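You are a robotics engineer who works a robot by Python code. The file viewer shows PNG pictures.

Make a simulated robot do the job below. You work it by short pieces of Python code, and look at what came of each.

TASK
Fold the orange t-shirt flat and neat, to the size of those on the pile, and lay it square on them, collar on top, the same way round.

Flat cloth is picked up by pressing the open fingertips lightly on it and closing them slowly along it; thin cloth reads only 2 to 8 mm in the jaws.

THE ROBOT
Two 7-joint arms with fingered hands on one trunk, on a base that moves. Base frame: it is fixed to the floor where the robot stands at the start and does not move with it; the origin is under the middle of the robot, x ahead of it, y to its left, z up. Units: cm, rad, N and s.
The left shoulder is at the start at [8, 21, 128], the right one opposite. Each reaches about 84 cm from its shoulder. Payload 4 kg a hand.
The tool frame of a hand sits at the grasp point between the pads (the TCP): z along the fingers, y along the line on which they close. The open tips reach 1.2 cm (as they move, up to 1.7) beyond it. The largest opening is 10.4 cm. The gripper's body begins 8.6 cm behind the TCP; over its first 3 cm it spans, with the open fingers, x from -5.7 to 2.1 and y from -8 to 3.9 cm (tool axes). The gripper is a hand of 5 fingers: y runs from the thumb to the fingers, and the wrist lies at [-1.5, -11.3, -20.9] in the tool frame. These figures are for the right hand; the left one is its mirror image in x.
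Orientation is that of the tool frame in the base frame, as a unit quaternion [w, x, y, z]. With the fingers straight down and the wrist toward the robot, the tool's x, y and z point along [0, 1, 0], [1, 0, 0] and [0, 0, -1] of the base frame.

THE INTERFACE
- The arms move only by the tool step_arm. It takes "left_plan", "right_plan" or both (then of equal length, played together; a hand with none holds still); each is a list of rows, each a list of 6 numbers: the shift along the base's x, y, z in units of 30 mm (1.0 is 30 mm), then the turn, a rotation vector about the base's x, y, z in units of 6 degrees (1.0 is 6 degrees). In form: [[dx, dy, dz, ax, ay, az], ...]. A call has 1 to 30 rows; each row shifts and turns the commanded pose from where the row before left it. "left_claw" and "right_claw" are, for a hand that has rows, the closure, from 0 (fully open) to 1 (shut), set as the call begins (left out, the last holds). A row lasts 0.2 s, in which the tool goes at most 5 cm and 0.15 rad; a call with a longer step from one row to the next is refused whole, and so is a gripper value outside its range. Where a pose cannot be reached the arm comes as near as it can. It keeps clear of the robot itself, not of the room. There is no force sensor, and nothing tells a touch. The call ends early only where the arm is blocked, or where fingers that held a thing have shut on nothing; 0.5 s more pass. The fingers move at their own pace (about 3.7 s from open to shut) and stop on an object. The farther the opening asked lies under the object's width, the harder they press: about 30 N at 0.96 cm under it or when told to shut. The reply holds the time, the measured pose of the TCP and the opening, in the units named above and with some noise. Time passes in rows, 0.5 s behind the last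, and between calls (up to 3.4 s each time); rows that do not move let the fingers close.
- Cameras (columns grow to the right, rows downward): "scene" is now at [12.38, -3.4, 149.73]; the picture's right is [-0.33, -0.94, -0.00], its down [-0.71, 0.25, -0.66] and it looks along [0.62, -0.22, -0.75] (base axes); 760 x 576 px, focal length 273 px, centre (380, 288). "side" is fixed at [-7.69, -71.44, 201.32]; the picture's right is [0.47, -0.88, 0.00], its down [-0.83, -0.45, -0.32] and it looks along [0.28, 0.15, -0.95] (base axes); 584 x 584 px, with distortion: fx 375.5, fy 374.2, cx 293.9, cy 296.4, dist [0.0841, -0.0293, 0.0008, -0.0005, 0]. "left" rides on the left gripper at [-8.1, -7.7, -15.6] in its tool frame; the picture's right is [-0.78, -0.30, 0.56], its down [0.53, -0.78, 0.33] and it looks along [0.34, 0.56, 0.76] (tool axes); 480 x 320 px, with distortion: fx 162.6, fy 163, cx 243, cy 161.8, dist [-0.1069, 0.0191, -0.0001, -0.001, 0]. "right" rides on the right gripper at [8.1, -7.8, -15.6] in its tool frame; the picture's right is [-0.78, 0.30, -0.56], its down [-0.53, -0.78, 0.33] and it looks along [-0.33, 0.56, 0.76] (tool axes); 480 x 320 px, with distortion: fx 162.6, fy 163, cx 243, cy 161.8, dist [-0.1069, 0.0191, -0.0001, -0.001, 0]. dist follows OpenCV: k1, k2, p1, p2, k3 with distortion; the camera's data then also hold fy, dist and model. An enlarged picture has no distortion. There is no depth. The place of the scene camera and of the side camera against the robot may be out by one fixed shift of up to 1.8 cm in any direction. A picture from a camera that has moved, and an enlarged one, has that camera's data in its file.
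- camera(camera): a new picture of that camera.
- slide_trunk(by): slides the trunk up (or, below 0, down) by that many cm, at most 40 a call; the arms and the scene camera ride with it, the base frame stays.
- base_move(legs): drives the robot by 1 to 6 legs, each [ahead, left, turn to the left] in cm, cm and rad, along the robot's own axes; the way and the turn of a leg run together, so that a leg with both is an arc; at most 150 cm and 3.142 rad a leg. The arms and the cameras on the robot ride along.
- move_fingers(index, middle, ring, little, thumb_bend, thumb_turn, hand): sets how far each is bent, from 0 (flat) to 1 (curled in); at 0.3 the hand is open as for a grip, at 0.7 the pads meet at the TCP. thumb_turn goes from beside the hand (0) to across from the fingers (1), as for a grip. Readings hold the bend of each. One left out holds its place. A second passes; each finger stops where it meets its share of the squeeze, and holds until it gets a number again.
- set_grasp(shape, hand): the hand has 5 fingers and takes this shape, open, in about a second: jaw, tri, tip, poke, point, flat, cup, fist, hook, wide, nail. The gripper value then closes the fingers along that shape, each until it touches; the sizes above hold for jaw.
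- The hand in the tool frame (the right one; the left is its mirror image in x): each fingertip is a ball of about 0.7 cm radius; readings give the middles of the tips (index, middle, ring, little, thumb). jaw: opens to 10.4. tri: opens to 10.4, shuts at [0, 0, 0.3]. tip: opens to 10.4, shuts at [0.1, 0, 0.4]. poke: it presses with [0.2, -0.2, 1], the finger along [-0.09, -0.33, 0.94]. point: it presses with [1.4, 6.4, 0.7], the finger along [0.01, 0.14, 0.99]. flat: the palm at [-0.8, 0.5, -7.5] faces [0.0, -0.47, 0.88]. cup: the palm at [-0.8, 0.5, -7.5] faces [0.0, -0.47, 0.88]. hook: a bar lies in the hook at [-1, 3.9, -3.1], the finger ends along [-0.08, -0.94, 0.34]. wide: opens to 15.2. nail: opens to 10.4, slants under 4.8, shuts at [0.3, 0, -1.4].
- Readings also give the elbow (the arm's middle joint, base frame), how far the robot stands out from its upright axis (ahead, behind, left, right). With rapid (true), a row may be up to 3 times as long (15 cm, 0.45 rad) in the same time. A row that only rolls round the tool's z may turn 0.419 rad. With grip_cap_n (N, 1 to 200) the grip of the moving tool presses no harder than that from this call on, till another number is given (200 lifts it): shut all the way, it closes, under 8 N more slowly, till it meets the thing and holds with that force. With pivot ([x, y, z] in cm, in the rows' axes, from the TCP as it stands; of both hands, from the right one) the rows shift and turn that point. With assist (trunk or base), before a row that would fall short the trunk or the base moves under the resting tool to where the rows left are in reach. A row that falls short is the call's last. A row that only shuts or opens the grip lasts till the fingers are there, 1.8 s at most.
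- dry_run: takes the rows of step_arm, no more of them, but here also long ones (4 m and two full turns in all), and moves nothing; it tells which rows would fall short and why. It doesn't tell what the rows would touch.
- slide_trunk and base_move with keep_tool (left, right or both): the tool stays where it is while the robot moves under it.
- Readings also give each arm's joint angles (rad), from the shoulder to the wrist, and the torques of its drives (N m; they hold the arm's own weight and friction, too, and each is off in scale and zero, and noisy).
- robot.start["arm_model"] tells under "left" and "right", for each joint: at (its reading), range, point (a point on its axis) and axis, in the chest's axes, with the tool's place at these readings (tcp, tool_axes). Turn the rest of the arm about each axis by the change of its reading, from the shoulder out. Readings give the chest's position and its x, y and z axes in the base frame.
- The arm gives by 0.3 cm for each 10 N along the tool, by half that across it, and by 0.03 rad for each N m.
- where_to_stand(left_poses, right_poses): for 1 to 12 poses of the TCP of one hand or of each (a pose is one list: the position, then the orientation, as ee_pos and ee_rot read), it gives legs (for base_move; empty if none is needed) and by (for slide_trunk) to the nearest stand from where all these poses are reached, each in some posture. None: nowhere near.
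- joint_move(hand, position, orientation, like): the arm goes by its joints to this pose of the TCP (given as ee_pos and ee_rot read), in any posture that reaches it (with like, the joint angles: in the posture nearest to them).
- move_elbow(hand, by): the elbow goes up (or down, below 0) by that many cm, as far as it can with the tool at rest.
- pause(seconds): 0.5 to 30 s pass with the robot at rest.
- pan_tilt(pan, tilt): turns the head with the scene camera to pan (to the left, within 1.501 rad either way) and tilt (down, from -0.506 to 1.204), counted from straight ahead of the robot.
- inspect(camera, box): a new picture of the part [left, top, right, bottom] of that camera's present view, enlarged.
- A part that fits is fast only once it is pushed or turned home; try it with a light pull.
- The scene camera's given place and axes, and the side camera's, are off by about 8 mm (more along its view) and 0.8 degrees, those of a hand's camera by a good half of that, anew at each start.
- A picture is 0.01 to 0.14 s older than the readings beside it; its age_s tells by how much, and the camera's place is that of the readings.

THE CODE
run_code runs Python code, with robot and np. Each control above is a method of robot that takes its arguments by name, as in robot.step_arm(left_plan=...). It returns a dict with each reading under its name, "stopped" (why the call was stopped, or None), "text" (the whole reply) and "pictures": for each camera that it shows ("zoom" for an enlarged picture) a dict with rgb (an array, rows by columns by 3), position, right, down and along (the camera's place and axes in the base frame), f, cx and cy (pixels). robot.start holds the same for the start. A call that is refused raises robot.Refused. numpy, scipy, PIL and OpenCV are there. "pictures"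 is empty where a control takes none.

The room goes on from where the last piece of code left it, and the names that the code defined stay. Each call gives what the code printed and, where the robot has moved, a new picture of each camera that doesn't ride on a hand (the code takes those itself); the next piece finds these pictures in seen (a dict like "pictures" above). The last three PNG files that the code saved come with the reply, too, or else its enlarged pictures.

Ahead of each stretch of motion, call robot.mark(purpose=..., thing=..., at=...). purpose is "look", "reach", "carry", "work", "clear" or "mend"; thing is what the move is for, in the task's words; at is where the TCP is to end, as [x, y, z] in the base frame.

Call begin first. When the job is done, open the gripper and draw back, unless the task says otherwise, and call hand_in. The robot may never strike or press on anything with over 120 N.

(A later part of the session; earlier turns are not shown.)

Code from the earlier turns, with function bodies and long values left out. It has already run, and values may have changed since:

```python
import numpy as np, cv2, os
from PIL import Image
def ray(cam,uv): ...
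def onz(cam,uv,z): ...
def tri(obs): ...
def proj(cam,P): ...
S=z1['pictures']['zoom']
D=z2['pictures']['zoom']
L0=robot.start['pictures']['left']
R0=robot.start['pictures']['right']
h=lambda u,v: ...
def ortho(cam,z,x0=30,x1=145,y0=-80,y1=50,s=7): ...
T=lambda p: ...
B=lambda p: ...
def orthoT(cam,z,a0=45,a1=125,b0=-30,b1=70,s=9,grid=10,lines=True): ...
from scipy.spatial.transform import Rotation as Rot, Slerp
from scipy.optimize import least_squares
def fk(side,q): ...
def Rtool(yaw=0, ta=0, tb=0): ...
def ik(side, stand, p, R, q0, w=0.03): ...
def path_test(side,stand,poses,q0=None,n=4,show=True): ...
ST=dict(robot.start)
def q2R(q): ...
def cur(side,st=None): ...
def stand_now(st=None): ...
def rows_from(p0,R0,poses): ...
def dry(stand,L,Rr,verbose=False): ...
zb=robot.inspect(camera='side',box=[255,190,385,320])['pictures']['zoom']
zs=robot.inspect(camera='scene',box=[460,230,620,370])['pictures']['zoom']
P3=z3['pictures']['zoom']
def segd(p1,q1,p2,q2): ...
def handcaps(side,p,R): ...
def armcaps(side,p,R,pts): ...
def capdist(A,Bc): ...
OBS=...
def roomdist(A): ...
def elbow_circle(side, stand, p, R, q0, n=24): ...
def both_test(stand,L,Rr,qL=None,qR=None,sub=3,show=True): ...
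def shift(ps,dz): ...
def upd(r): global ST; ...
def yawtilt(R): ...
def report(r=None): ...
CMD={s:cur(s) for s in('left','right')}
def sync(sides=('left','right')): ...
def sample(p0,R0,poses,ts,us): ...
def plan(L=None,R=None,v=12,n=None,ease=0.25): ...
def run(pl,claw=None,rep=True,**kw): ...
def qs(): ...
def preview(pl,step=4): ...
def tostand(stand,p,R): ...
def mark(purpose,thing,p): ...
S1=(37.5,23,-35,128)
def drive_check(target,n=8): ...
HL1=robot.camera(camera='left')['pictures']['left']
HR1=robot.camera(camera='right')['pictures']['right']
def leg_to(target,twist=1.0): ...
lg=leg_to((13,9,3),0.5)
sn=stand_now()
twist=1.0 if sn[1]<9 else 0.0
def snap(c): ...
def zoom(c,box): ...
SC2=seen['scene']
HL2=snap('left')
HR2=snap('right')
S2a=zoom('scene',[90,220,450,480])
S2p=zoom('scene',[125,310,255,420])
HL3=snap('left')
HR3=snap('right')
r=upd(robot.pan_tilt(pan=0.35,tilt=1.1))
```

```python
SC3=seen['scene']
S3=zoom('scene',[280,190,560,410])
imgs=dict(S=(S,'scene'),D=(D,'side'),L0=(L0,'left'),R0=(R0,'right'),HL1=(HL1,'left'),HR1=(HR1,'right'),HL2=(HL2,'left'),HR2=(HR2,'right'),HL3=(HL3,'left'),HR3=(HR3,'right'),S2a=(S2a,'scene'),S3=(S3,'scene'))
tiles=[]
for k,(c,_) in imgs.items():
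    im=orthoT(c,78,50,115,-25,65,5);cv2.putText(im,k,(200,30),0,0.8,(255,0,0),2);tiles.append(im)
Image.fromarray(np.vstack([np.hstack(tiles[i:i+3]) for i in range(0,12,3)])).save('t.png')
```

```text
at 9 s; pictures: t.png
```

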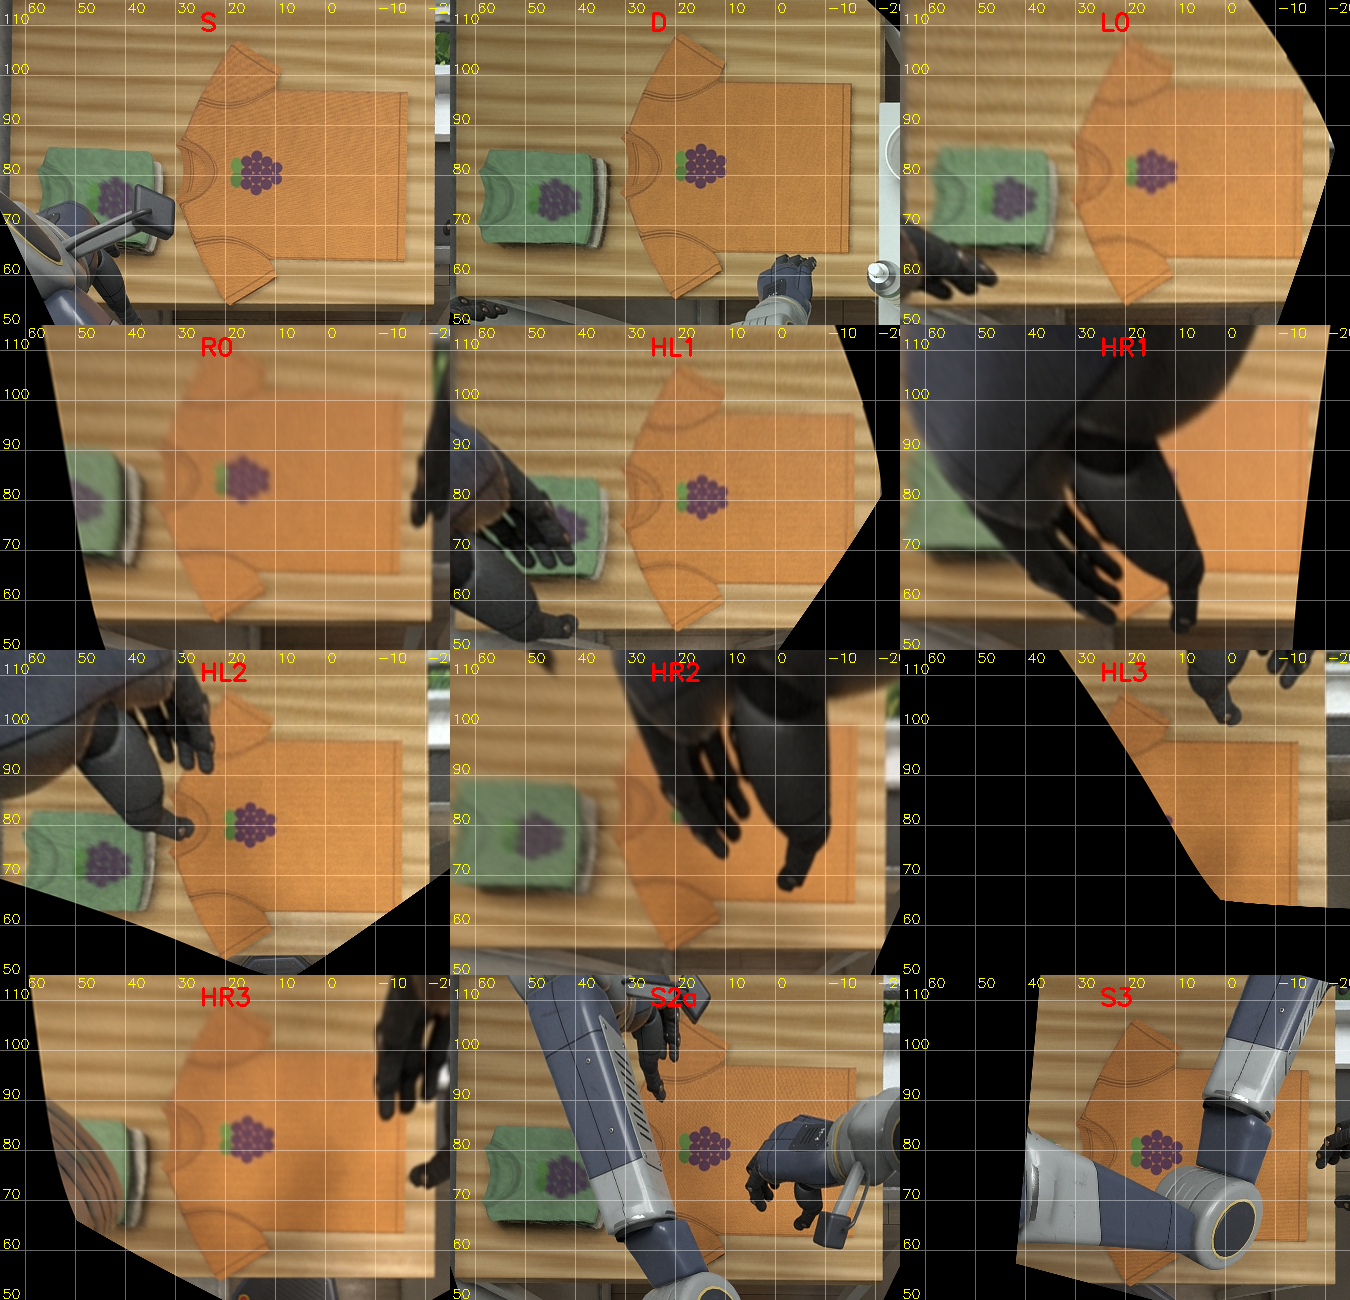

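```python
LM={'hf':(98.4,-15.2),'hn':(64.3,-14.7),'sft':(108.3,19.3),'sfb':(100.5,10.5),'snt':(55.3,20),'snb':(62.5,11),'grape':(81.8,15),'cf':(87.7,30.5),'cn':(76.3,30.8),'shf':(96.3,26.5),'shn':(68.3,27)}
def patch(cam,c,h,s=10,z=78):
    im=orthoT(cam,z,c[0]-h,c[0]+h+1e-6,c[1]-h,c[1]+h+1e-6,s,lines=False).astype(np.float32)
    sm=im.sum(2)+1
    f=np.dstack([(im[...,0]-im[...,1])/sm,(im[...,1]-im[...,2])/sm*0.5]);
    return cv2.GaussianBlur(f,(0,0),1.5),im
obs=[]
for k,(cam,kind) in imgs.items():
    line=[]
    for n,c in LM.items():
        if k=='D': obs.append((k,n,proj(cam,B([c[0],c[1],78]))[0]));continue
        hh=6 if n=='grape' else 3
        tp,_=patch(D,c,hh);sp,raw=patch(cam,c,hh+4.5)
        m=cv2.matchTemplate(sp,tp,cv2.TM_CCOEFF_NORMED);_,mx,_,loc=cv2.minMaxLoc(m)
        da=(45-loc[1])/10;db=(45-loc[0])/10
        sub=raw[loc[1]:loc[1]+hh*20,loc[0]:loc[0]+hh*20]
        if mx>0.88 and (sub.sum(2)<110).mean()<0.03 and max(abs(da),abs(db))<4.4:
            obs.append((k,n,proj(cam,B([c[0]+da,c[1]+db,78]))[0]));line.append('%s(%.1f,%.1f)'%(n,da,db))
    print(k,' '.join(line))
kinds=['scene','side','left','right']
def corr(cam,x):
    M=np.stack([cam['right'],cam['down'],cam['along']],1)
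    u,_,vt=np.linalg.svd(M);M=u@vt
    M2=M@Rot.from_rotvec(np.radians(x[3:6])).as_matrix()
    c=dict(cam);c['position']=cam['position']+M@x[:3];c['right'],c['down'],c['along']=M2.T
    return c
names=list(LM)
def resid(x):
    r=[];zt=x[24];P=x[25:].reshape(-1,2)
    cc={k:corr(c,x[6*kinds.index(kd):6*kinds.index(kd)+6]) for k,(c,kd) in imgs.items()}
    for k,n,uv in obs:
        p=onz(cc[k],uv,zt)[0];d=T(p)[:2]-P[names.index(n)]
        r+=list(d/(0.12 if imgs[k][1] in('scene','side') else 0.2))
    for i,kd in enumerate(kinds):
        r+=list(x[6*i:6*i+3]/(1.2 if i<2 else 0.4))+list(x[6*i+3:6*i+6]/(0.7 if i<2 else 0.4))
    return np.array(r)
x0=np.r_[np.zeros(24),78,np.array([LM[n] for n in names]).ravel()]
sol=least_squares(resid,x0,loss='soft_l1');X=sol.x
cov=np.linalg.inv(sol.jac.T@sol.jac)
print('z',X[24].round(2),'+-',np.sqrt(cov[24,24]).round(2),'rms',np.sqrt((sol.fun**2).mean()).round(2));print(X[:24].reshape(4,6).round(2))
print({n:tuple(X[25:].reshape(-1,2)[i].round(1)) for i,n in enumerate(names)})
```

```text
S hf(-1.8,-1.1) hn(-1.5,-1.1) sft(-1.6,-1.4) sfb(-1.5,-1.3) snt(-1.1,-1.0) snb(-1.3,-0.9) grape(-1.3,-1.1) cf(-1.4,-1.0) shf(-1.4,-1.2) shn(-1.3,-0.8)
D 
L0 sft(-1.3,-0.1) sfb(-1.1,0.1) snb(-1.1,-0.1) grape(-1.1,-0.2) cf(-1.5,0.0) cn(-1.6,-0.2) shf(-1.5,0.1) shn(-1.2,0.0)
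R0 hf(2.7,-0.2) hn(0.8,0.0) sft(4.2,2.1) sfb(3.5,1.5) snt(0.0,1.8) snb(1.0,1.4) grape(2.3,1.8) cf(2.6,2.7) cn(2.0,2.9) shf(3.1,2.4) shn(1.4,2.4)
HL1 sft(-1.4,-0.2) sfb(-1.2,0.0) snt(-1.4,-0.3) snb(-1.3,-0.2) grape(-1.2,-0.3) cf(-1.5,0.0) cn(-1.6,-0.2) shf(-1.6,0.1) shn(-1.4,0.0)
HR1 hf(2.4,-0.8)
HL2 hf(-1.5,-0.1) sft(-1.7,0.2) sfb(-1.6,0.3) snb(-1.8,0.2) grape(-1.8,0.1) cn(-2.1,0.3) shn(-2.0,0.3)
HR2 hf(1.7,-1.2) hn(0.1,-1.1) snt(-0.3,1.0) snb(0.3,0.5) cf(1.7,1.6) cn(1.1,1.7) shf(-3.4,3.7) shn(0.5,1.4)
HL3 hf(-1.7,0.7) sft(-1.8,1.0) sfb(-1.8,0.9)
HR3 hn(-0.8,-1.0) sft(2.1,0.9) sfb(1.5,0.6) snt(-1.0,1.2) snb(-0.8,0.6) grape(0.3,0.9) cf(0.7,1.8) cn(0.1,1.9) shf(1.1,1.6) shn(-0.5,1.6)
S2a hf(-2.0,-0.9) sfb(-1.6,-0.9) snb(-1.5,-0.6) grape(-1.5,-0.8)
S3 hf(-2.5,-1.5) hn(-2.5,-1.4) sft(-2.1,-1.2) sfb(-2.2,-1.2) cf(-2.1,-0.8) shf(-2.1,-0.9)
z 80.3 +- 0.36 rms 2.02
[[-0.5  -0.46  0.35  0.48 -0.19 -0.44]
 [-0.21 -0.47  0.69  0.03 -0.37 -0.13]
 [-0.19 -0.77 -0.76  0.31 -0.25  0.22]
 [-0.39 -0.09  0.33 -0.28 -0.14 -0.37]]
{'hf': (np.float64(96.1), np.float64(-15.0)), 'hn': (np.float64(62.9), np.float64(-14.6)), 'sft': (np.float64(105.8), np.float64(18.7)), 'sfb': (np.float64(98.2), np.float64(10.1)), 'snt': (np.float64(54.0), np.float64(19.3)), 'snb': (np.float64(61.1), np.float64(10.6)), 'grape': (np.float64(79.9), np.float64(14.5)), 'cf': (np.float64(85.6), np.float64(29.7)), 'cn': (np.float64(74.5), np.float64(30.0)), 'shf': (np.float64(93.9), np.float64(25.9)), 'shn': (np.float64(66.7), np.float64(26.3))}
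at 9 s; pictures: none, as the robot has not moved
```

```python
for it in range(3):
    r=resid(X)[:2*len(obs)].reshape(-1,2);e=np.linalg.norm(r,axis=1)
    bad=[(o[0],o[1],x.round(1)) for o,x in zip(obs,e) if x>3.5];print(bad)
    obs=[o for o,x in zip(obs,e) if x<=3.5]
    sol=least_squares(resid,X,loss='soft_l1');X=sol.x
cov=np.linalg.inv(sol.jac.T@sol.jac)
print('z',X[24].round(2),'+-',np.sqrt(cov[24,24]).round(2),'rms',np.sqrt((sol.fun**2).mean()).round(2));print(X[:24].reshape(4,6).round(2))
for i,n in enumerate(names):print(n,X[25:].reshape(-1,2)[i].round(1))
r=resid(X)[:2*len(obs)].reshape(-1,2)
for k in imgs:
    m=[i for i,o in enumerate(obs) if o[0]==k]
    if m:print(k,r[m].mean(0).round(1),r[m].std(0).round(1))
CAL={kd:X[6*i:6*i+6].copy() for i,kd in enumerate(kinds)}
# check hand cameras against the known fingertips
ims=[]
for s,h in(('left',HL3),('right',HR3)):
    p=np.array(ST[s+'_ee_pos']);R=q2R(ST[s+'_ee_rot']);tips=np.array(ST[s+'_fingertips'])@R.T+p
    im=cv2.resize(h['rgb'],None,fx=6,fy=6,interpolation=cv2.INTER_CUBIC)
    for cam,col in((h,(255,0,0)),(corr(h,CAL[s]),(0,255,0))):
        for u in proj(cam,tips): cv2.circle(im,tuple((u*6).astype(int)),int(0.7/20*162*6),col,1)
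    ims.append(im[780:1500,1150:1750])
Image.fromarray(np.hstack(ims)).save('f.png')
```

```text
[('HR2', 'shf', np.float64(27.4))]
[]
[]
z 80.32 +- 0.36 rms 0.56
[[-0.56 -0.52  0.32  0.48 -0.16 -0.42]
 [-0.22 -0.52  0.6   0.02 -0.36 -0.1 ]
 [-0.24 -0.8  -0.77  0.33 -0.24  0.24]
 [-0.36 -0.15  0.33 -0.28 -0.15 -0.37]]
hf [ 96.2 -15. ]
hn [ 62.9 -14.6]
sft [105.8  18.7]
sfb [98.3 10.1]
snt [54.1 19.4]
snb [61.2 10.6]
grape [80.  14.5]
cf [85.6 29.8]
cn [74.5 30. ]
shf [94.  25.8]
shn [66.7 26.3]
S [-0.3  0.2] [0.5 0.6]
D [-0. -0.] [0.4 0.3]
L0 [0.2 0.1] [0.4 0.4]
R0 [-0.   0.2] [0.8 0.6]
HL1 [-0.1 -0. ] [0.4 0.5]
HR1 [0.4 1.7] [0. 0.]
HL2 [-0.1 -0. ] [0.3 0.3]
HR2 [ 0.  -0.4] [0.3 0.3]
HL3 [-0.1  0.3] [0.1 0.2]
HR3 [-0.1  0. ] [0.4 0.4]
S2a [ 0.6 -0.9] [0.1 0.2]
S3 [-0.1  0.1] [0.2 0.8]
at 9 s; pictures: f.png
```

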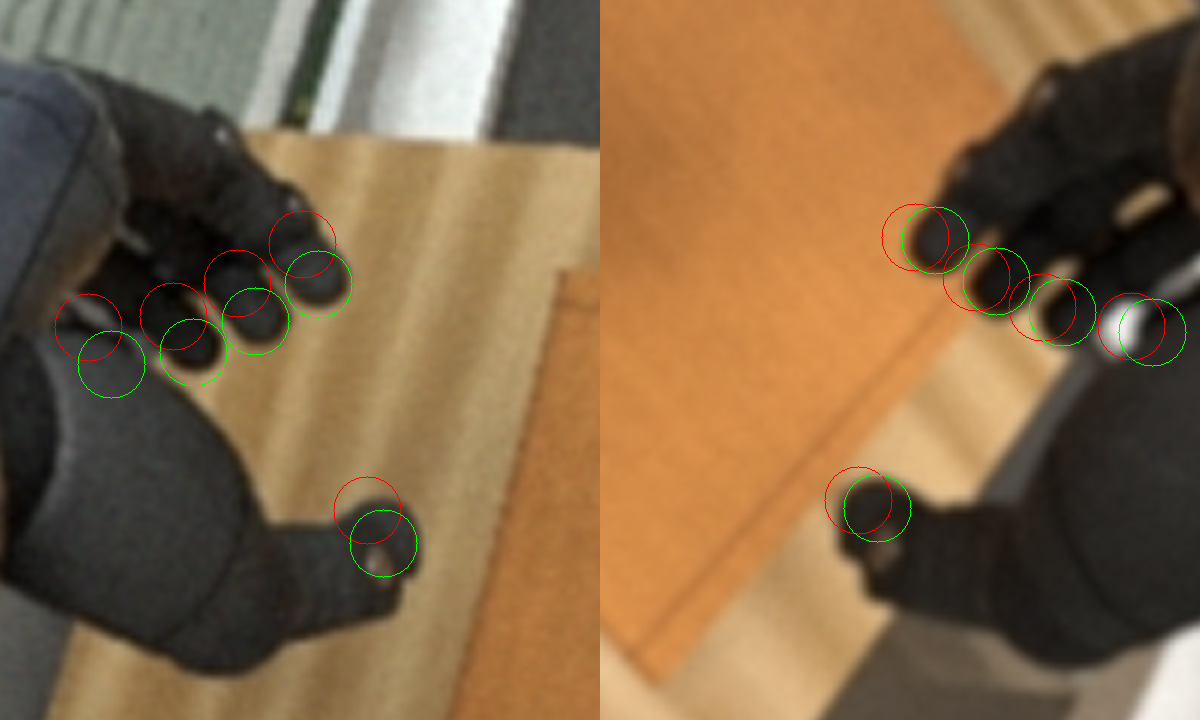

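```python
C=lambda cam,kd:corr(cam,CAL[kd])
cP3=C(P3,'side');cS=C(S,'scene');cS2p=C(S2p,'scene');cD=C(D,'side')
for n,o in {'sh far':[(cP3,(290,110)),(cS,(113,238)),(cS2p,(238,155))],'collar far':[(cP3,(226,120)),(cS2p,(165,239))],'collar near':[(cP3,(101,186)),(cS2p,(101,427))],
 'sh near':[(cP3,(72,228)),(cS2p,(121,488))],'fold near':[(cP3,(229,404)),(cS2p,(574,383))],'fold far':[(cP3,(444,285)),(cS,(261,248))],
 'white near':[(cP3,(240,433)),(cS2p,(600,398))],'white far':[(cP3,(458,316)),(cS,(271,261))],
 'can top':[(C(zb,'side'),(184,215)),(C(SC2,'scene'),(536,298))],'counter corner':[(C(zb,'side'),(497,9)),(C(zs,'scene'),(111,67))],
 'bowl':[(C(zb,'side'),(470,137)),(C(zs,'scene'),(289,118))],
 'table fl':[(cS,(143,98)),(cD,(303,17))],'table nl':[(cD,(22,180)),(C(SC2,'scene'),(92.5,462))]}.items():
    p,r=tri(o);print(n,T(p).round(1),np.round(r,2))
Image.fromarray(np.hstack([orthoT(c,84,58,90,26,66,18,5) for c in(cP3,cS2p)])).save('p.png')
```

```text
sh far [81.3 52.4 83.5] [0.08 0.22 0.27]
collar far [77.6 55.1 83. ] [0.02 0.02]
collar near [67.3 54.9 83.7] [0.02 0.02]
sh near [63.7 53.  83.9] [0.09 0.09]
fold near [63.3 34.  84. ] [0.06 0.06]
fold far [80.3 33.4 83.7] [0. 0.]
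white near [63.5 33.8 81.6] [0. 0.]
white far [80.7 32.8 81.2] [0.06 0.06]
can top [ 50.2 -31.5 110.5] [0.08 0.08]
counter corner [ 86.  -24.9  90.9] [0.02 0.02]
bowl [ 74.1 -33.8  96.7] [0.01 0.01]
table fl [117.6  63.1  79.6] [0. 0.]
table nl [54.9 62.2 80.4] [0.15 0.15]
at 9 s; pictures: p.png
```

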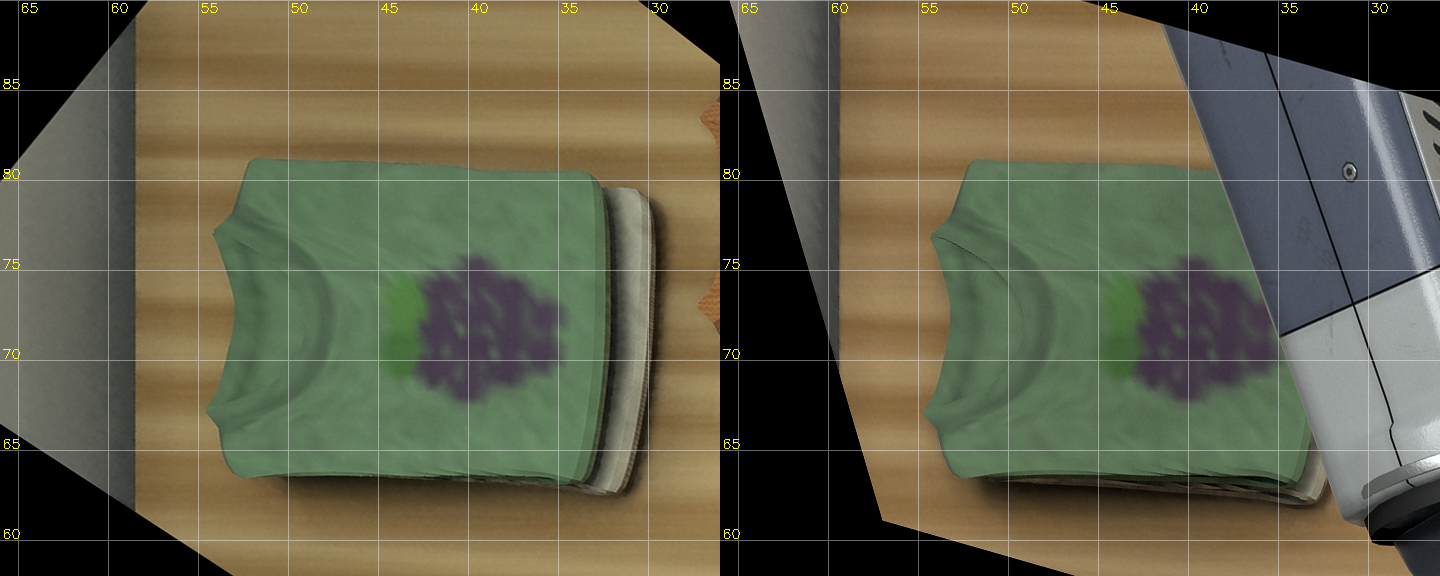

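```python
OBS[0]=('can',np.array([50.2,-31.5,91.]),np.array([50.2,-31.5,108.]),3.0)
OBS[1]=('bowl',np.array([74.1,-33.8,91.]),np.array([74.1,-33.8,92.5]),7.5)
def roomdist(A):
    out=[capdist(A,OBS)]
    for n,p,q,r in A:
        for t in np.linspace(0,1,6):
            x=p+(q-p)*t
            out.append((63.5-x[1]-r,n,'wall'))
            d=np.array([max(x[0]-86,0),max(x[1]+24.9,0),max(x[2]-91,0)]);out.append((np.linalg.norm(d)-r,n,'counter'))
    return min(out)
gL=np.array([92.6,-11.5,0]);gR=np.array([66.5,-12,0]);RL=Rtool(-55);RR=Rtool(28)
pl=plan([(gL+[0,0.5,89],RL),(gL+[0,0,83.5],RL)],[(gR+[0,0.5,89],RR),(gR+[0,0,83.5],RR)],v=12)
preview(pl)
mark('reach','hem corners of the orange t-shirt',gR+[0,0,81])
r=run(pl)
def hands(name='h.png',tipz=None,crop=(130,90,400,290),k=3):
    ims=[];out={}
    for s in('left','right'):
        h=C(snap(s),s);out[s]=h
        im=cv2.resize(h['rgb'],None,fx=k,fy=k,interpolation=cv2.INTER_CUBIC)
        if tipz is not None:
            p=np.array(ST[s+'_ee_pos']);R=q2R(ST[s+'_ee_rot']);tips=np.array(ST[s+'_fingertips'])@R.T+p;tips[:,2]=tipz
            for u in proj(h,tips): cv2.drawMarker(im,tuple((u*k).astype(int)),(0,255,0),cv2.MARKER_CROSS,8,1)
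        ims.append(im[crop[1]*k:crop[3]*k,crop[0]*k:crop[2]*k])
    Image.fromarray(np.hstack(ims)).save(name);return out
H4=hands(tipz=80.3)
print(ST['left_joint torques'],ST['right_joint torques'])
```

```text
L [92. -9. 96.] e0.0 elb [ 60.  12. 110.] 15 fing-counter | R [ 66. -10.  96.] e0.0 elb [ 30. -14. 102.] 9 fore-can | self 9 cam-palm q6 -1.2 -1.5
L [ 93. -11.  87.] e0.0 elb [ 61.  14. 108.] 12 fing-counter | R [ 66. -12.  87.] e0.0 elb [ 29. -11. 101.] 6 wrist-can | self 10 cam-palm q6 -0.9 -1.3
L [ 93. -12.  84.] e0.0 elb [ 62.  14. 108.] 12 palm-counter | R [ 66. -12.  84.] e0.0 elb [ 29.  -9. 100.] 6 wrist-can | self 10 cam-palm q6 -0.8 -1.2
11 rows: every row is in reach
left [ 92.8  -11.57  83.47] yaw/tilt -54.9 0.3 gap 4.22 elbow [ 62.  14. 107.] q [-0.63  0.85  0.97  0.81 -0.37 -0.83 -0.51] room 12 palm-counter
right [ 66.76 -11.97  83.39] yaw/tilt 27.8 0.1 gap 4.19 elbow [ 29.  -9. 100.] q [ 1.08  0.37 -1.33  1.58  0.85 -1.23 -0.89] room 6 wrist-can
stand [ 37.4  22.8 -34.7 128. ] self 10 cam-palm t 12.2
[-0.53, 13.69, -2.5, 5.13, 0.2, 0.63, 0.04] [-0.08, 7.4, 2.44, 7.18, 0.44, 0.5, 0.07]
at 12 s; pictures: scene, side, h.png
```

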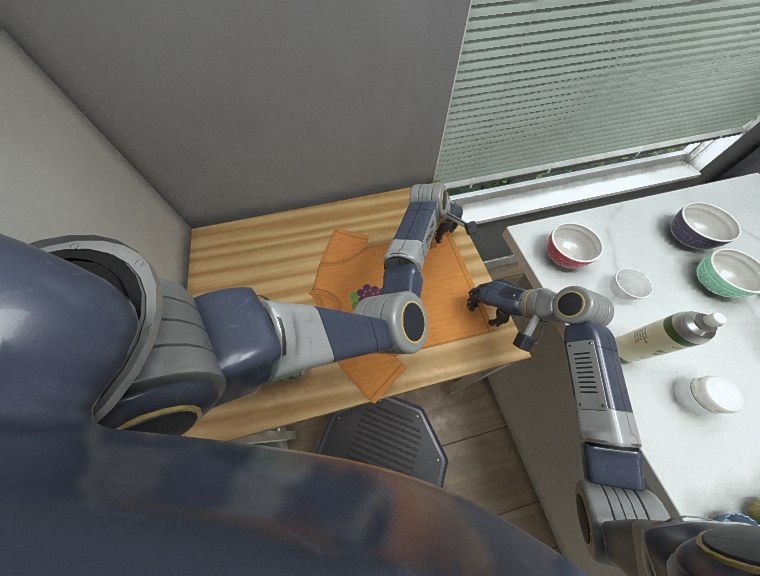

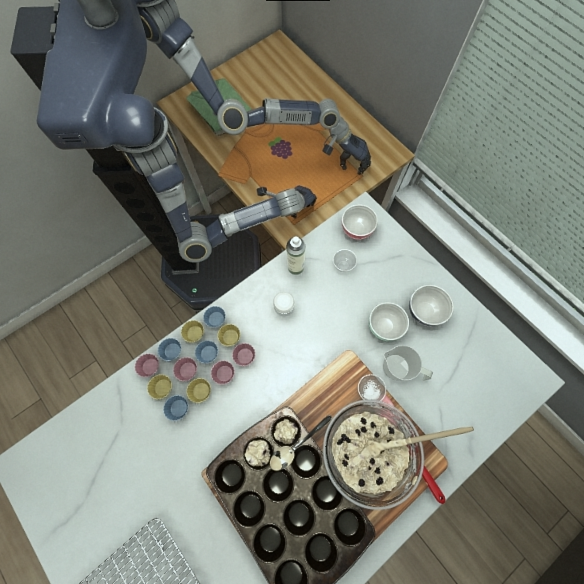

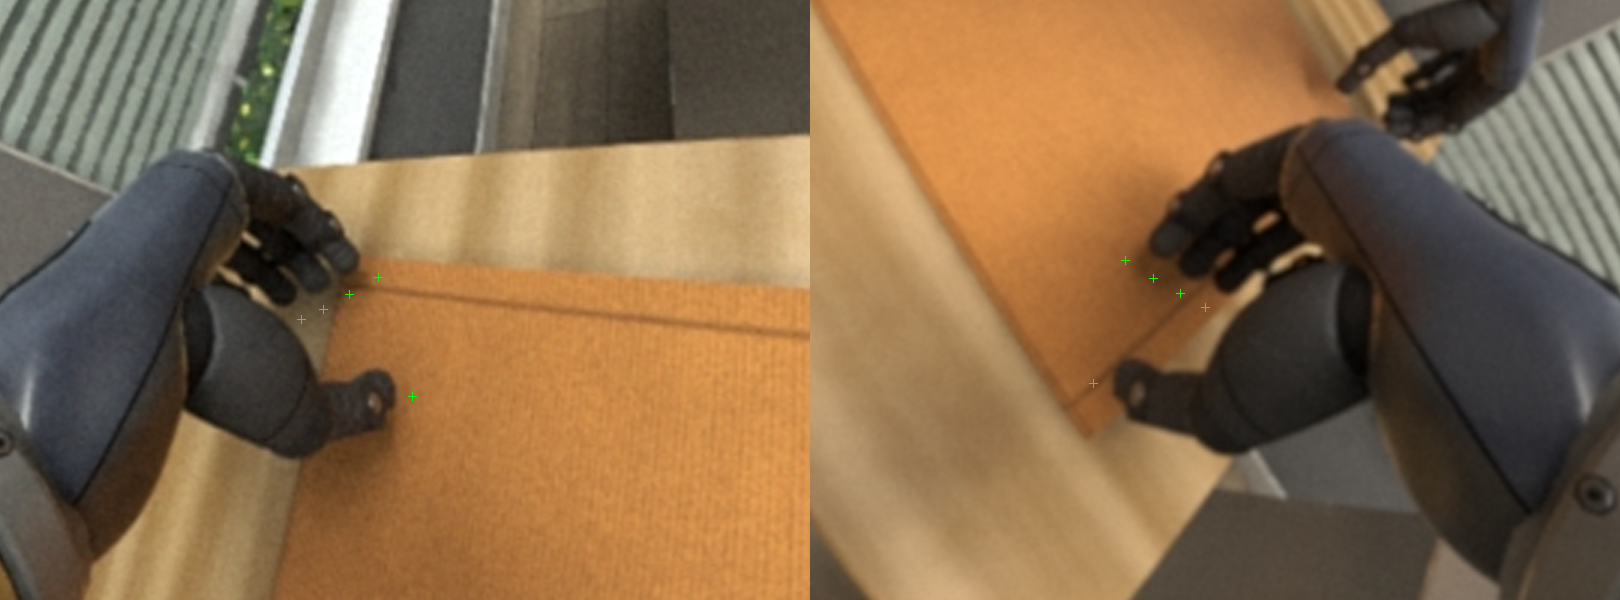

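```python
p,r=tri([(H4['right'],(222.7,236)),(C(HR3,'right'),(402/2,(1127-640)/2)),(cD,(336,459)),(cS,(660,401))]);print(T(p).round(2),np.round(r,2))
def zrep():
    for s in('left','right'):
        p,_=cur(s);print(s,'cmd',CMD[s][0].round(2),'meas',p.round(2),'dz %.2f'%(p[2]-CMD[s][0][2]),'gap',ST[s+'_finger_gap'],'tq',ST[s+'_joint torques'],'tipz',[t[2] for t in ST[s+'_fingertips']])
def toz(zl,zr,n=2,claw=None):
    f=lambda s,z:[(np.r_[CMD[s][0][:2],z],CMD[s][1])] if z is not None else None
    return run(plan(f('left',zl),f('right',zr),n=n),claw=claw,rep=False)
zrep()
toz(81.6,81.6,4);zrep()
toz(81.2,81.2);zrep()
```

```text
[ 62.94 -14.66  80.39] [0.13 0.07 0.2  0.12]
left cmd [ 92.6 -11.5  83.5] meas [ 92.8  -11.57  83.47] dz -0.03 gap 4.22 tq [-0.53, 13.69, -2.5, 5.13, 0.2, 0.63, 0.04] tipz [0.38, 0.29, 0.0, -1.2, 0.32]
right cmd [ 66.5 -12.   83.5] meas [ 66.76 -11.97  83.39] dz -0.11 gap 4.19 tq [-0.08, 7.4, 2.44, 7.18, 0.44, 0.5, 0.07] tipz [0.34, 0.29, -0.02, -1.17, 0.3]
left cmd [ 92.6 -11.5  81.6] meas [ 92.79 -11.54  81.51] dz -0.09 gap 4.22 tq [-0.24, 13.97, -2.32, 4.68, 0.19, 0.69, 0.03] tipz [0.38, 0.29, 0.0, -1.2, 0.32]
right cmd [ 66.5 -12.   81.6] meas [ 66.71 -11.96  81.53] dz -0.07 gap 4.19 tq [0.01, 6.08, 2.37, 6.76, 0.48, 0.57, 0.04] tipz [0.34, 0.29, -0.02, -1.17, 0.3]
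left cmd [ 92.6 -11.5  81.2] meas [ 92.77 -11.54  81.28] dz 0.08 gap 4.22 tq [-0.41, 11.96, -1.66, 3.48, 0.09, 0.3, -0.01] tipz [0.38, 0.29, 0.0, -1.2, 0.32]
right cmd [ 66.5 -12.   81.2] meas [ 66.8  -11.95  81.34] dz 0.14 gap 4.22 tq [-0.63, 6.67, 1.68, 4.9, 0.2, 0.2, 0.03] tipz [0.34, 0.4, -0.02, -1.17, 0.36]
at 14 s; pictures: scene, side
```

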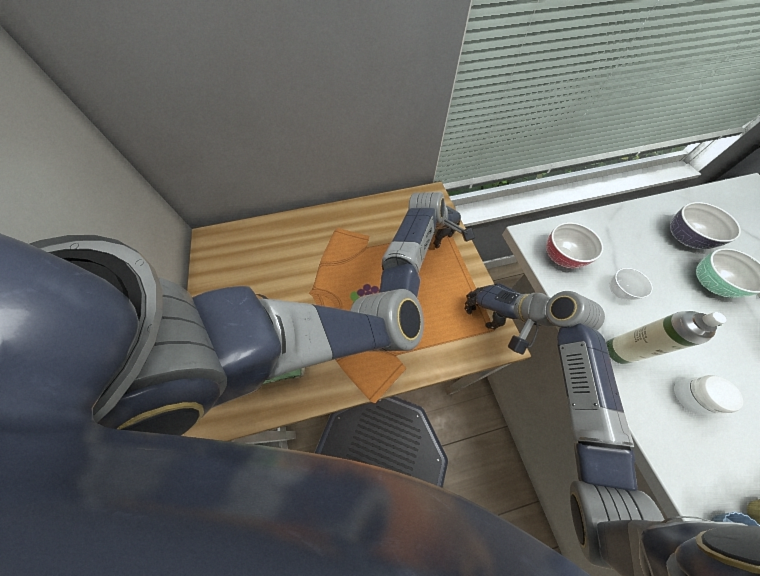

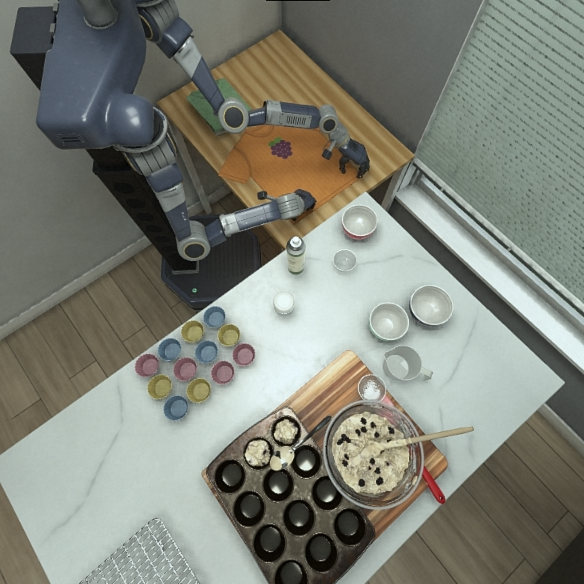

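```python
mark('reach','hem corners of the orange t-shirt',gR+[1,0.5,81.1])
pl=plan([(CMD['left'][0]-RL[:,1]*0.9+[0,0,-0.1],RL)],[(CMD['right'][0]+RR[:,1]*0.9+[0,0,-0.1],RR)],n=8)
for s in pl: pl[s]+= [pl[s][-1]]*3
r=run(pl,claw=1.0);zrep();print(ST['left_fingertips'],ST['right_fingertips'])
H5=hands()
Image.fromarray(zoom('side',[270,130,400,240])['rgb']).save('z.png')
```

```text
left [ 92.33 -10.88  81.36] yaw/tilt -54.8 0.5 gap 0.0 elbow [ 62.  15. 107.] q [-0.63  0.82  1.    0.78 -0.36 -0.77 -0.54] room 12 palm-counter
right [ 67.56 -11.6   81.45] yaw/tilt 27.8 0.3 gap 0.0 elbow [ 29.  -9. 100.] q [ 1.03  0.36 -1.32  1.5   0.85 -1.16 -0.92] room 6 neck-counter
stand [ 37.4  22.8 -34.7 128.1] self 9 cam-palm t 18.8
left cmd [ 92.08 -10.76  81.1 ] meas [ 92.33 -10.88  81.36] dz 0.26 gap 0.0 tq [-0.18, 9.65, -1.33, 3.23, -0.23, 0.0, -0.08] tipz [0.46, 0.43, 0.09, -1.18, 0.4]
right cmd [ 67.29 -11.58  81.1 ] meas [ 67.56 -11.6   81.45] dz 0.35 gap 0.0 tq [-0.39, 5.85, 1.02, 3.46, -0.18, 0.29, -0.04] tipz [0.53, 0.35, 0.17, -1.18, 0.38]
[[-0.78, 0.53, 0.46], [0.88, 0.47, 0.43], [2.65, -0.06, 0.09], [4.26, 0.17, -1.18], [-0.1, -0.9, 0.4]] [[0.72, 0.78, 0.53], [-1.16, 0.67, 0.35], [-2.77, -0.13, 0.17], [-4.39, 0.09, -1.18], [-0.08, -0.18, 0.38]]
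at 19 s; pictures: scene, side, h.png, z.png
```

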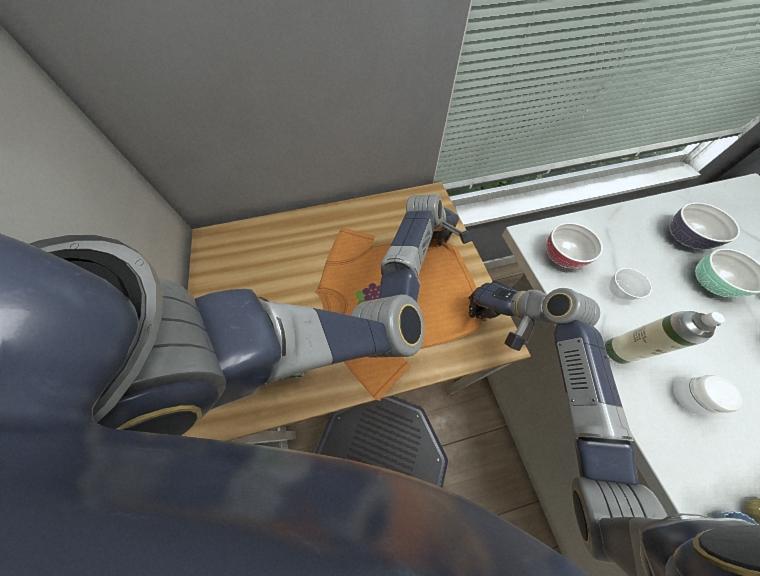

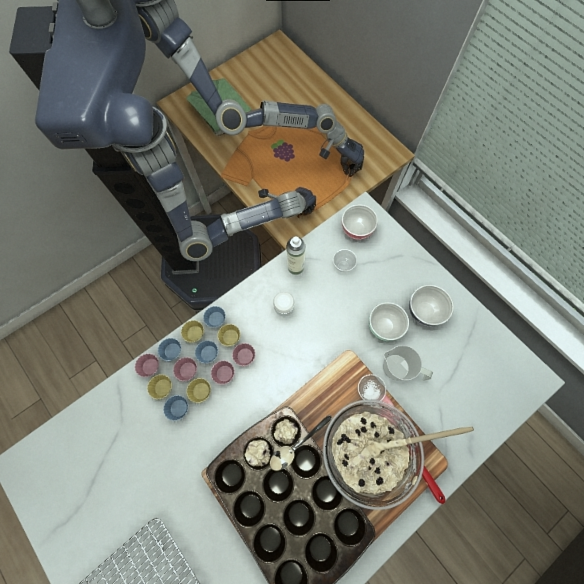

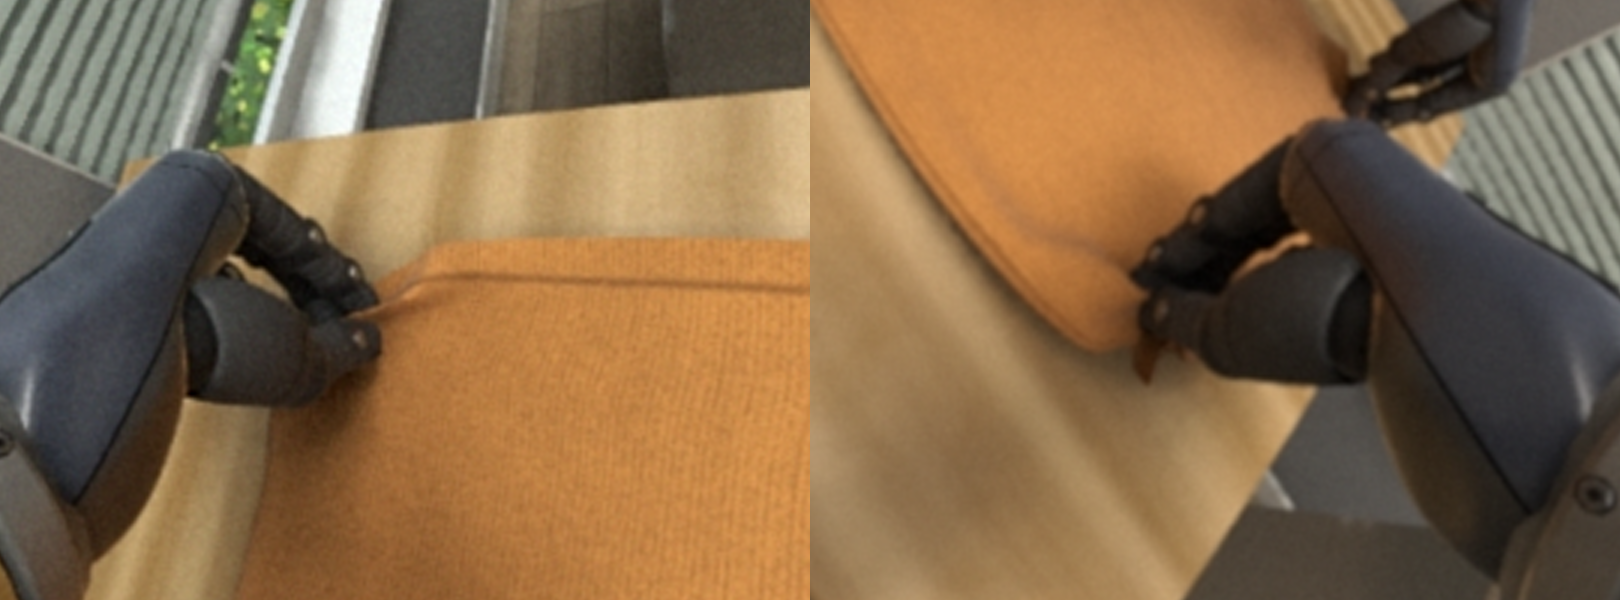

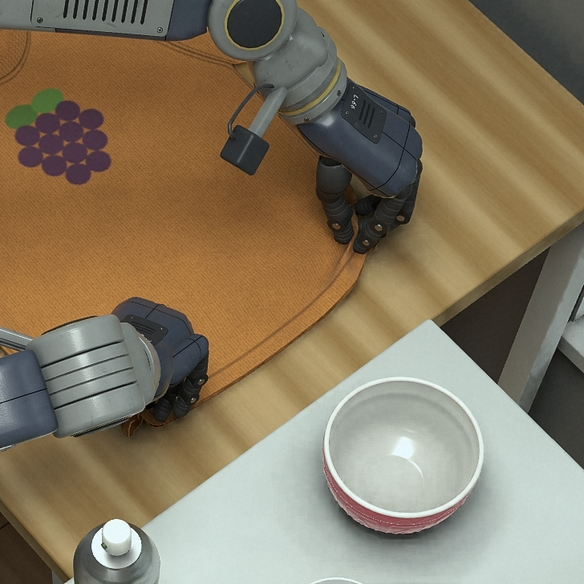

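```python
mark('work','turn the orange t-shirt over',(67,-11,125))
pl=plan([((91.7,-10.5,91),Rtool(-60))],[((67.4,-11,91),Rtool(30))],v=8)
r=run(pl)
H6=hands(crop=(0,0,480,320),k=2)
Image.fromarray(zoom('side',[200,80,420,260])['rgb']).save('z.png')
```

```text
left [ 91.87 -10.54  90.91] yaw/tilt -59.8 0.3 gap 0.0 elbow [ 60.  13. 108.] q [-0.7   0.89  0.98  1.06 -0.33 -1.1  -0.63] room 13 fing-counter
right [ 67.64 -10.98  90.85] yaw/tilt 30.1 0.0 gap 0.0 elbow [ 30. -13. 102.] q [ 0.95  0.52 -1.25  1.72  0.93 -1.36 -0.7 ] room 7 fore-can
stand [ 37.4  22.8 -34.7 128.1] self 9 cam-palm t 21.7
at 22 s; pictures: scene, side, h.png, z.png
```

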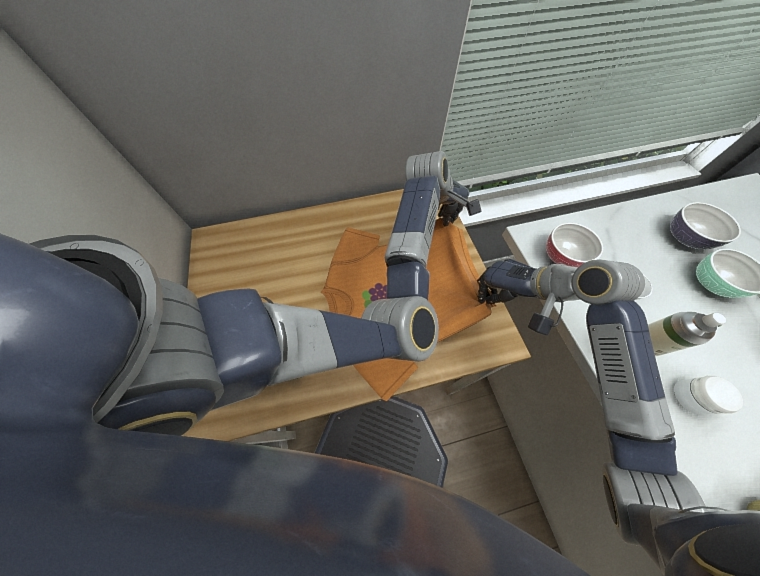

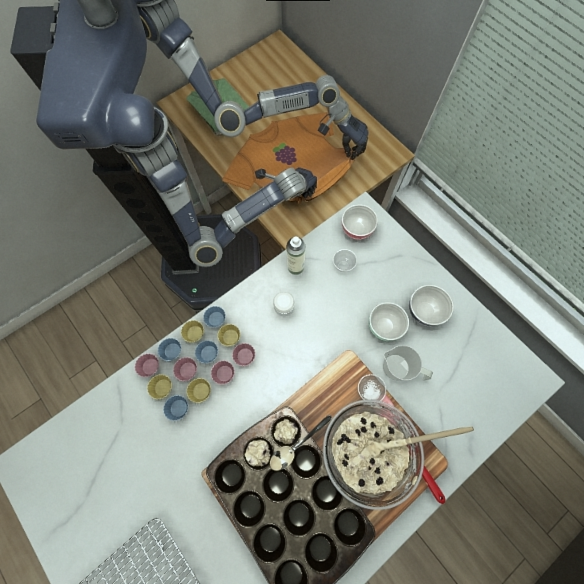

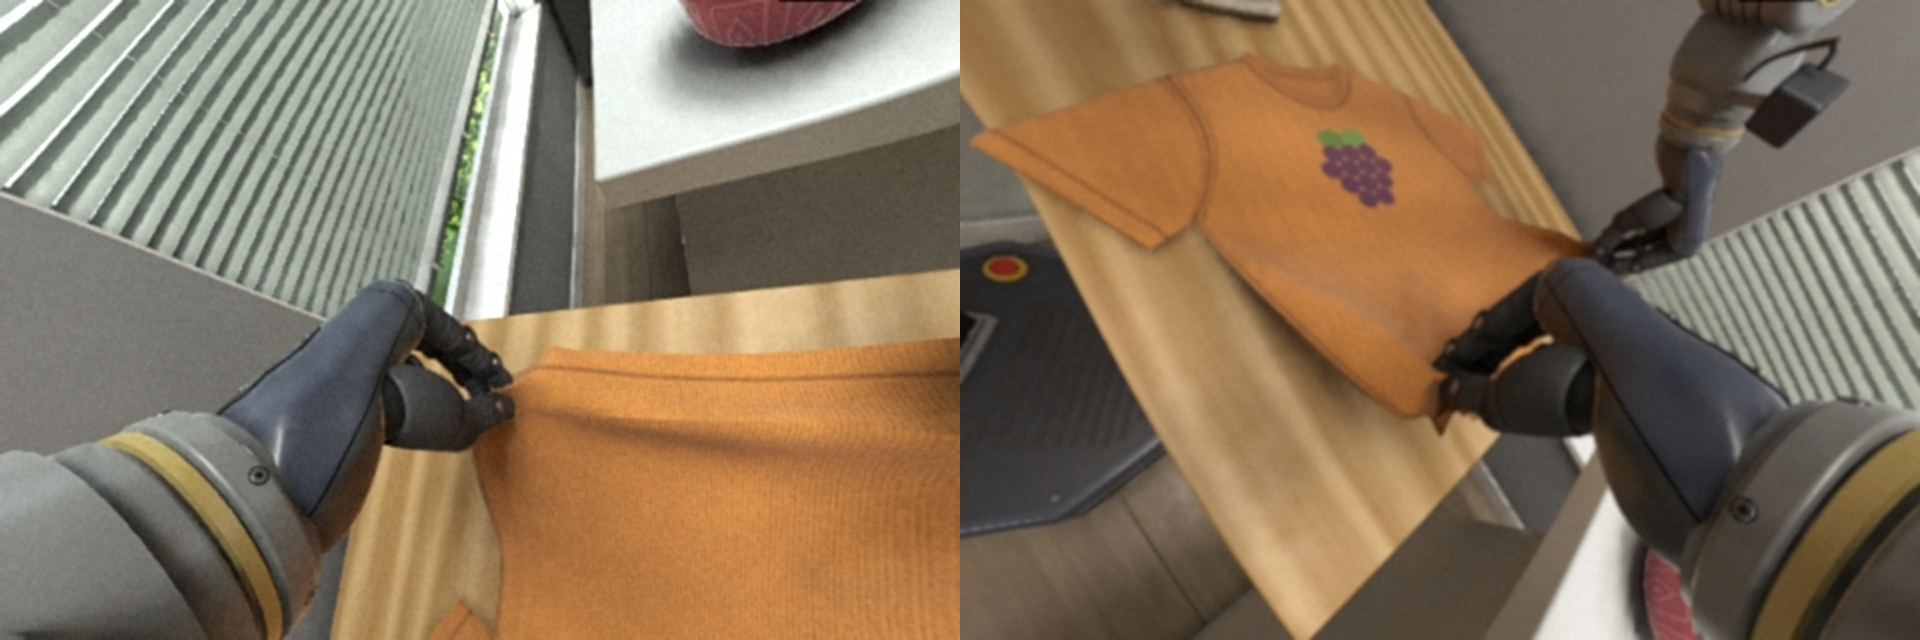

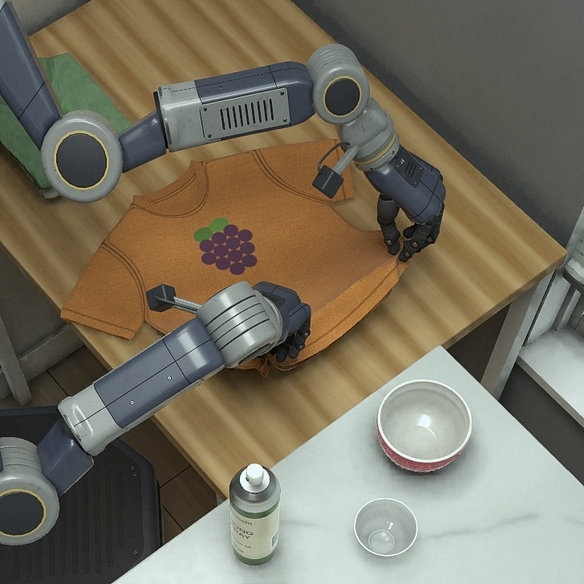

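```python
r=upd(robot.slide_trunk(by=18));sync();report(r)
pl=plan([((92.6,-11.5,118),Rtool(-70,0,-4)),((93,-12,125.5),Rtool(-78,0,-8))],[((67,-11.5,118),Rtool(45,0,-4)),((66.8,-12,125.5),Rtool(58,0,-8))],v=9)
preview(pl)
Image.fromarray(zoom('side',[200,60,420,260])['rgb']).save('z.png')
```

```text
left [ 91.91 -10.56 108.81] yaw/tilt -59.8 0.3 gap 0.0 elbow [ 60.  13. 126.] q [-0.7   0.89  0.98  1.06 -0.34 -1.1  -0.63] room 22 fing-counter
right [ 67.66 -11.01 108.76] yaw/tilt 30.1 0.2 gap 0.0 elbow [ 30. -13. 120.] q [ 0.96  0.52 -1.26  1.72  0.93 -1.36 -0.7 ] room 16 fore-can
stand [ 37.4  22.8 -34.7 146. ] self 9 cam-palm t 24.5
L [ 92. -11. 113.] e0.0 elb [ 61.  12. 128.] 23 upper-wall | R [ 67. -11. 113.] e0.0 elb [ 31. -16. 121.] 17 fore-can | self 9 cam-palm q6 -1.2 -1.4
L [ 93. -12. 120.] e0.0 elb [ 63.  11. 131.] 23 upper-wall | R [ 67. -12. 120.] e0.0 elb [ 33. -20. 125.] 18 fore-can | self 9 cam-palm q6 -1.3 -1.6
L [ 93. -12. 125.] e0.0 elb [ 64.  10. 133.] 23 upper-wall | R [ 67. -12. 125.] e0.0 elb [ 35. -22. 128.] 19 upper-can | self 10 cam-palm q6 -1.4 -1.7
L [ 93. -12. 126.] e0.0 elb [ 64.  10. 133.] 23 upper-wall | R [ 67. -12. 126.] e0.0 elb [ 35. -23. 128.] 19 upper-can | self 10 cam-fing q6 -1.4 -1.7
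13 rows: every row is in reach
at 25 s; pictures: scene, side, z.png
```

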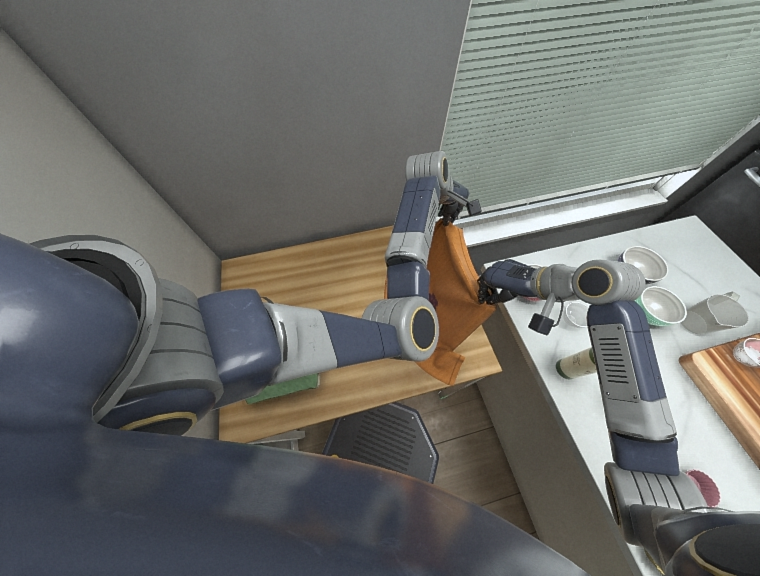

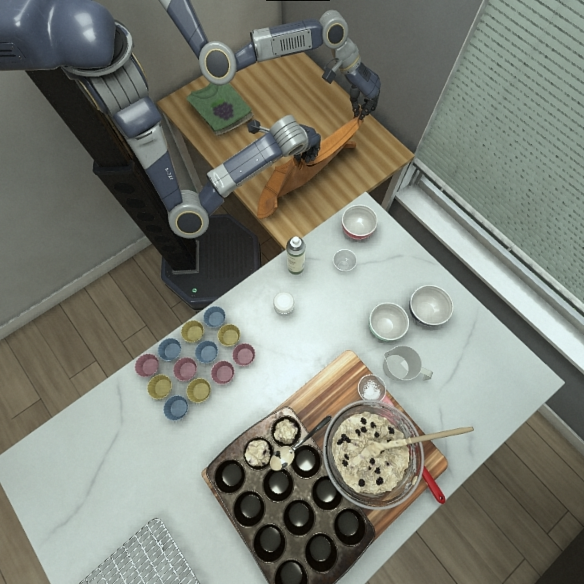

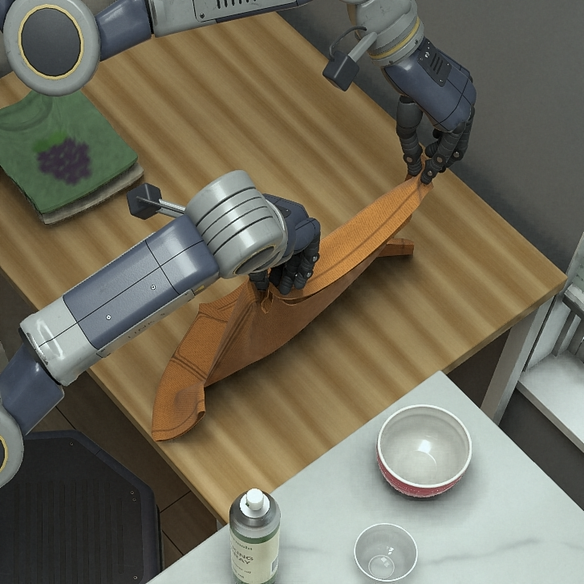

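```python
r=run(pl)
H7=hands(crop=(0,0,480,320),k=2)
Z7=zoom('side',[220,60,420,240]);Image.fromarray(Z7['rgb']).save('z.png')
Z7s=zoom('scene',[370,150,590,400]);Image.fromarray(Z7s['rgb']).save('z2.png')
```

```text
left [ 92.95 -12.01 125.57] yaw/tilt -78.2 7.8 gap 0.0 elbow [ 64.  10. 133.] q [-0.61  1.16  0.79  1.12 -0.35 -1.47 -0.89] room 23 upper-wall
right [ 66.82 -12.05 125.51] yaw/tilt 58.0 7.9 gap 0.0 elbow [ 35. -23. 128.] q [ 0.78  0.95 -0.95  1.75  1.5  -1.66 -0.89] room 18 upper-can
stand [ 37.4  22.8 -34.7 146. ] self 10 cam-palm t 28.5
at 30 s; pictures: scene, side, h.png, z.png, z2.png
```

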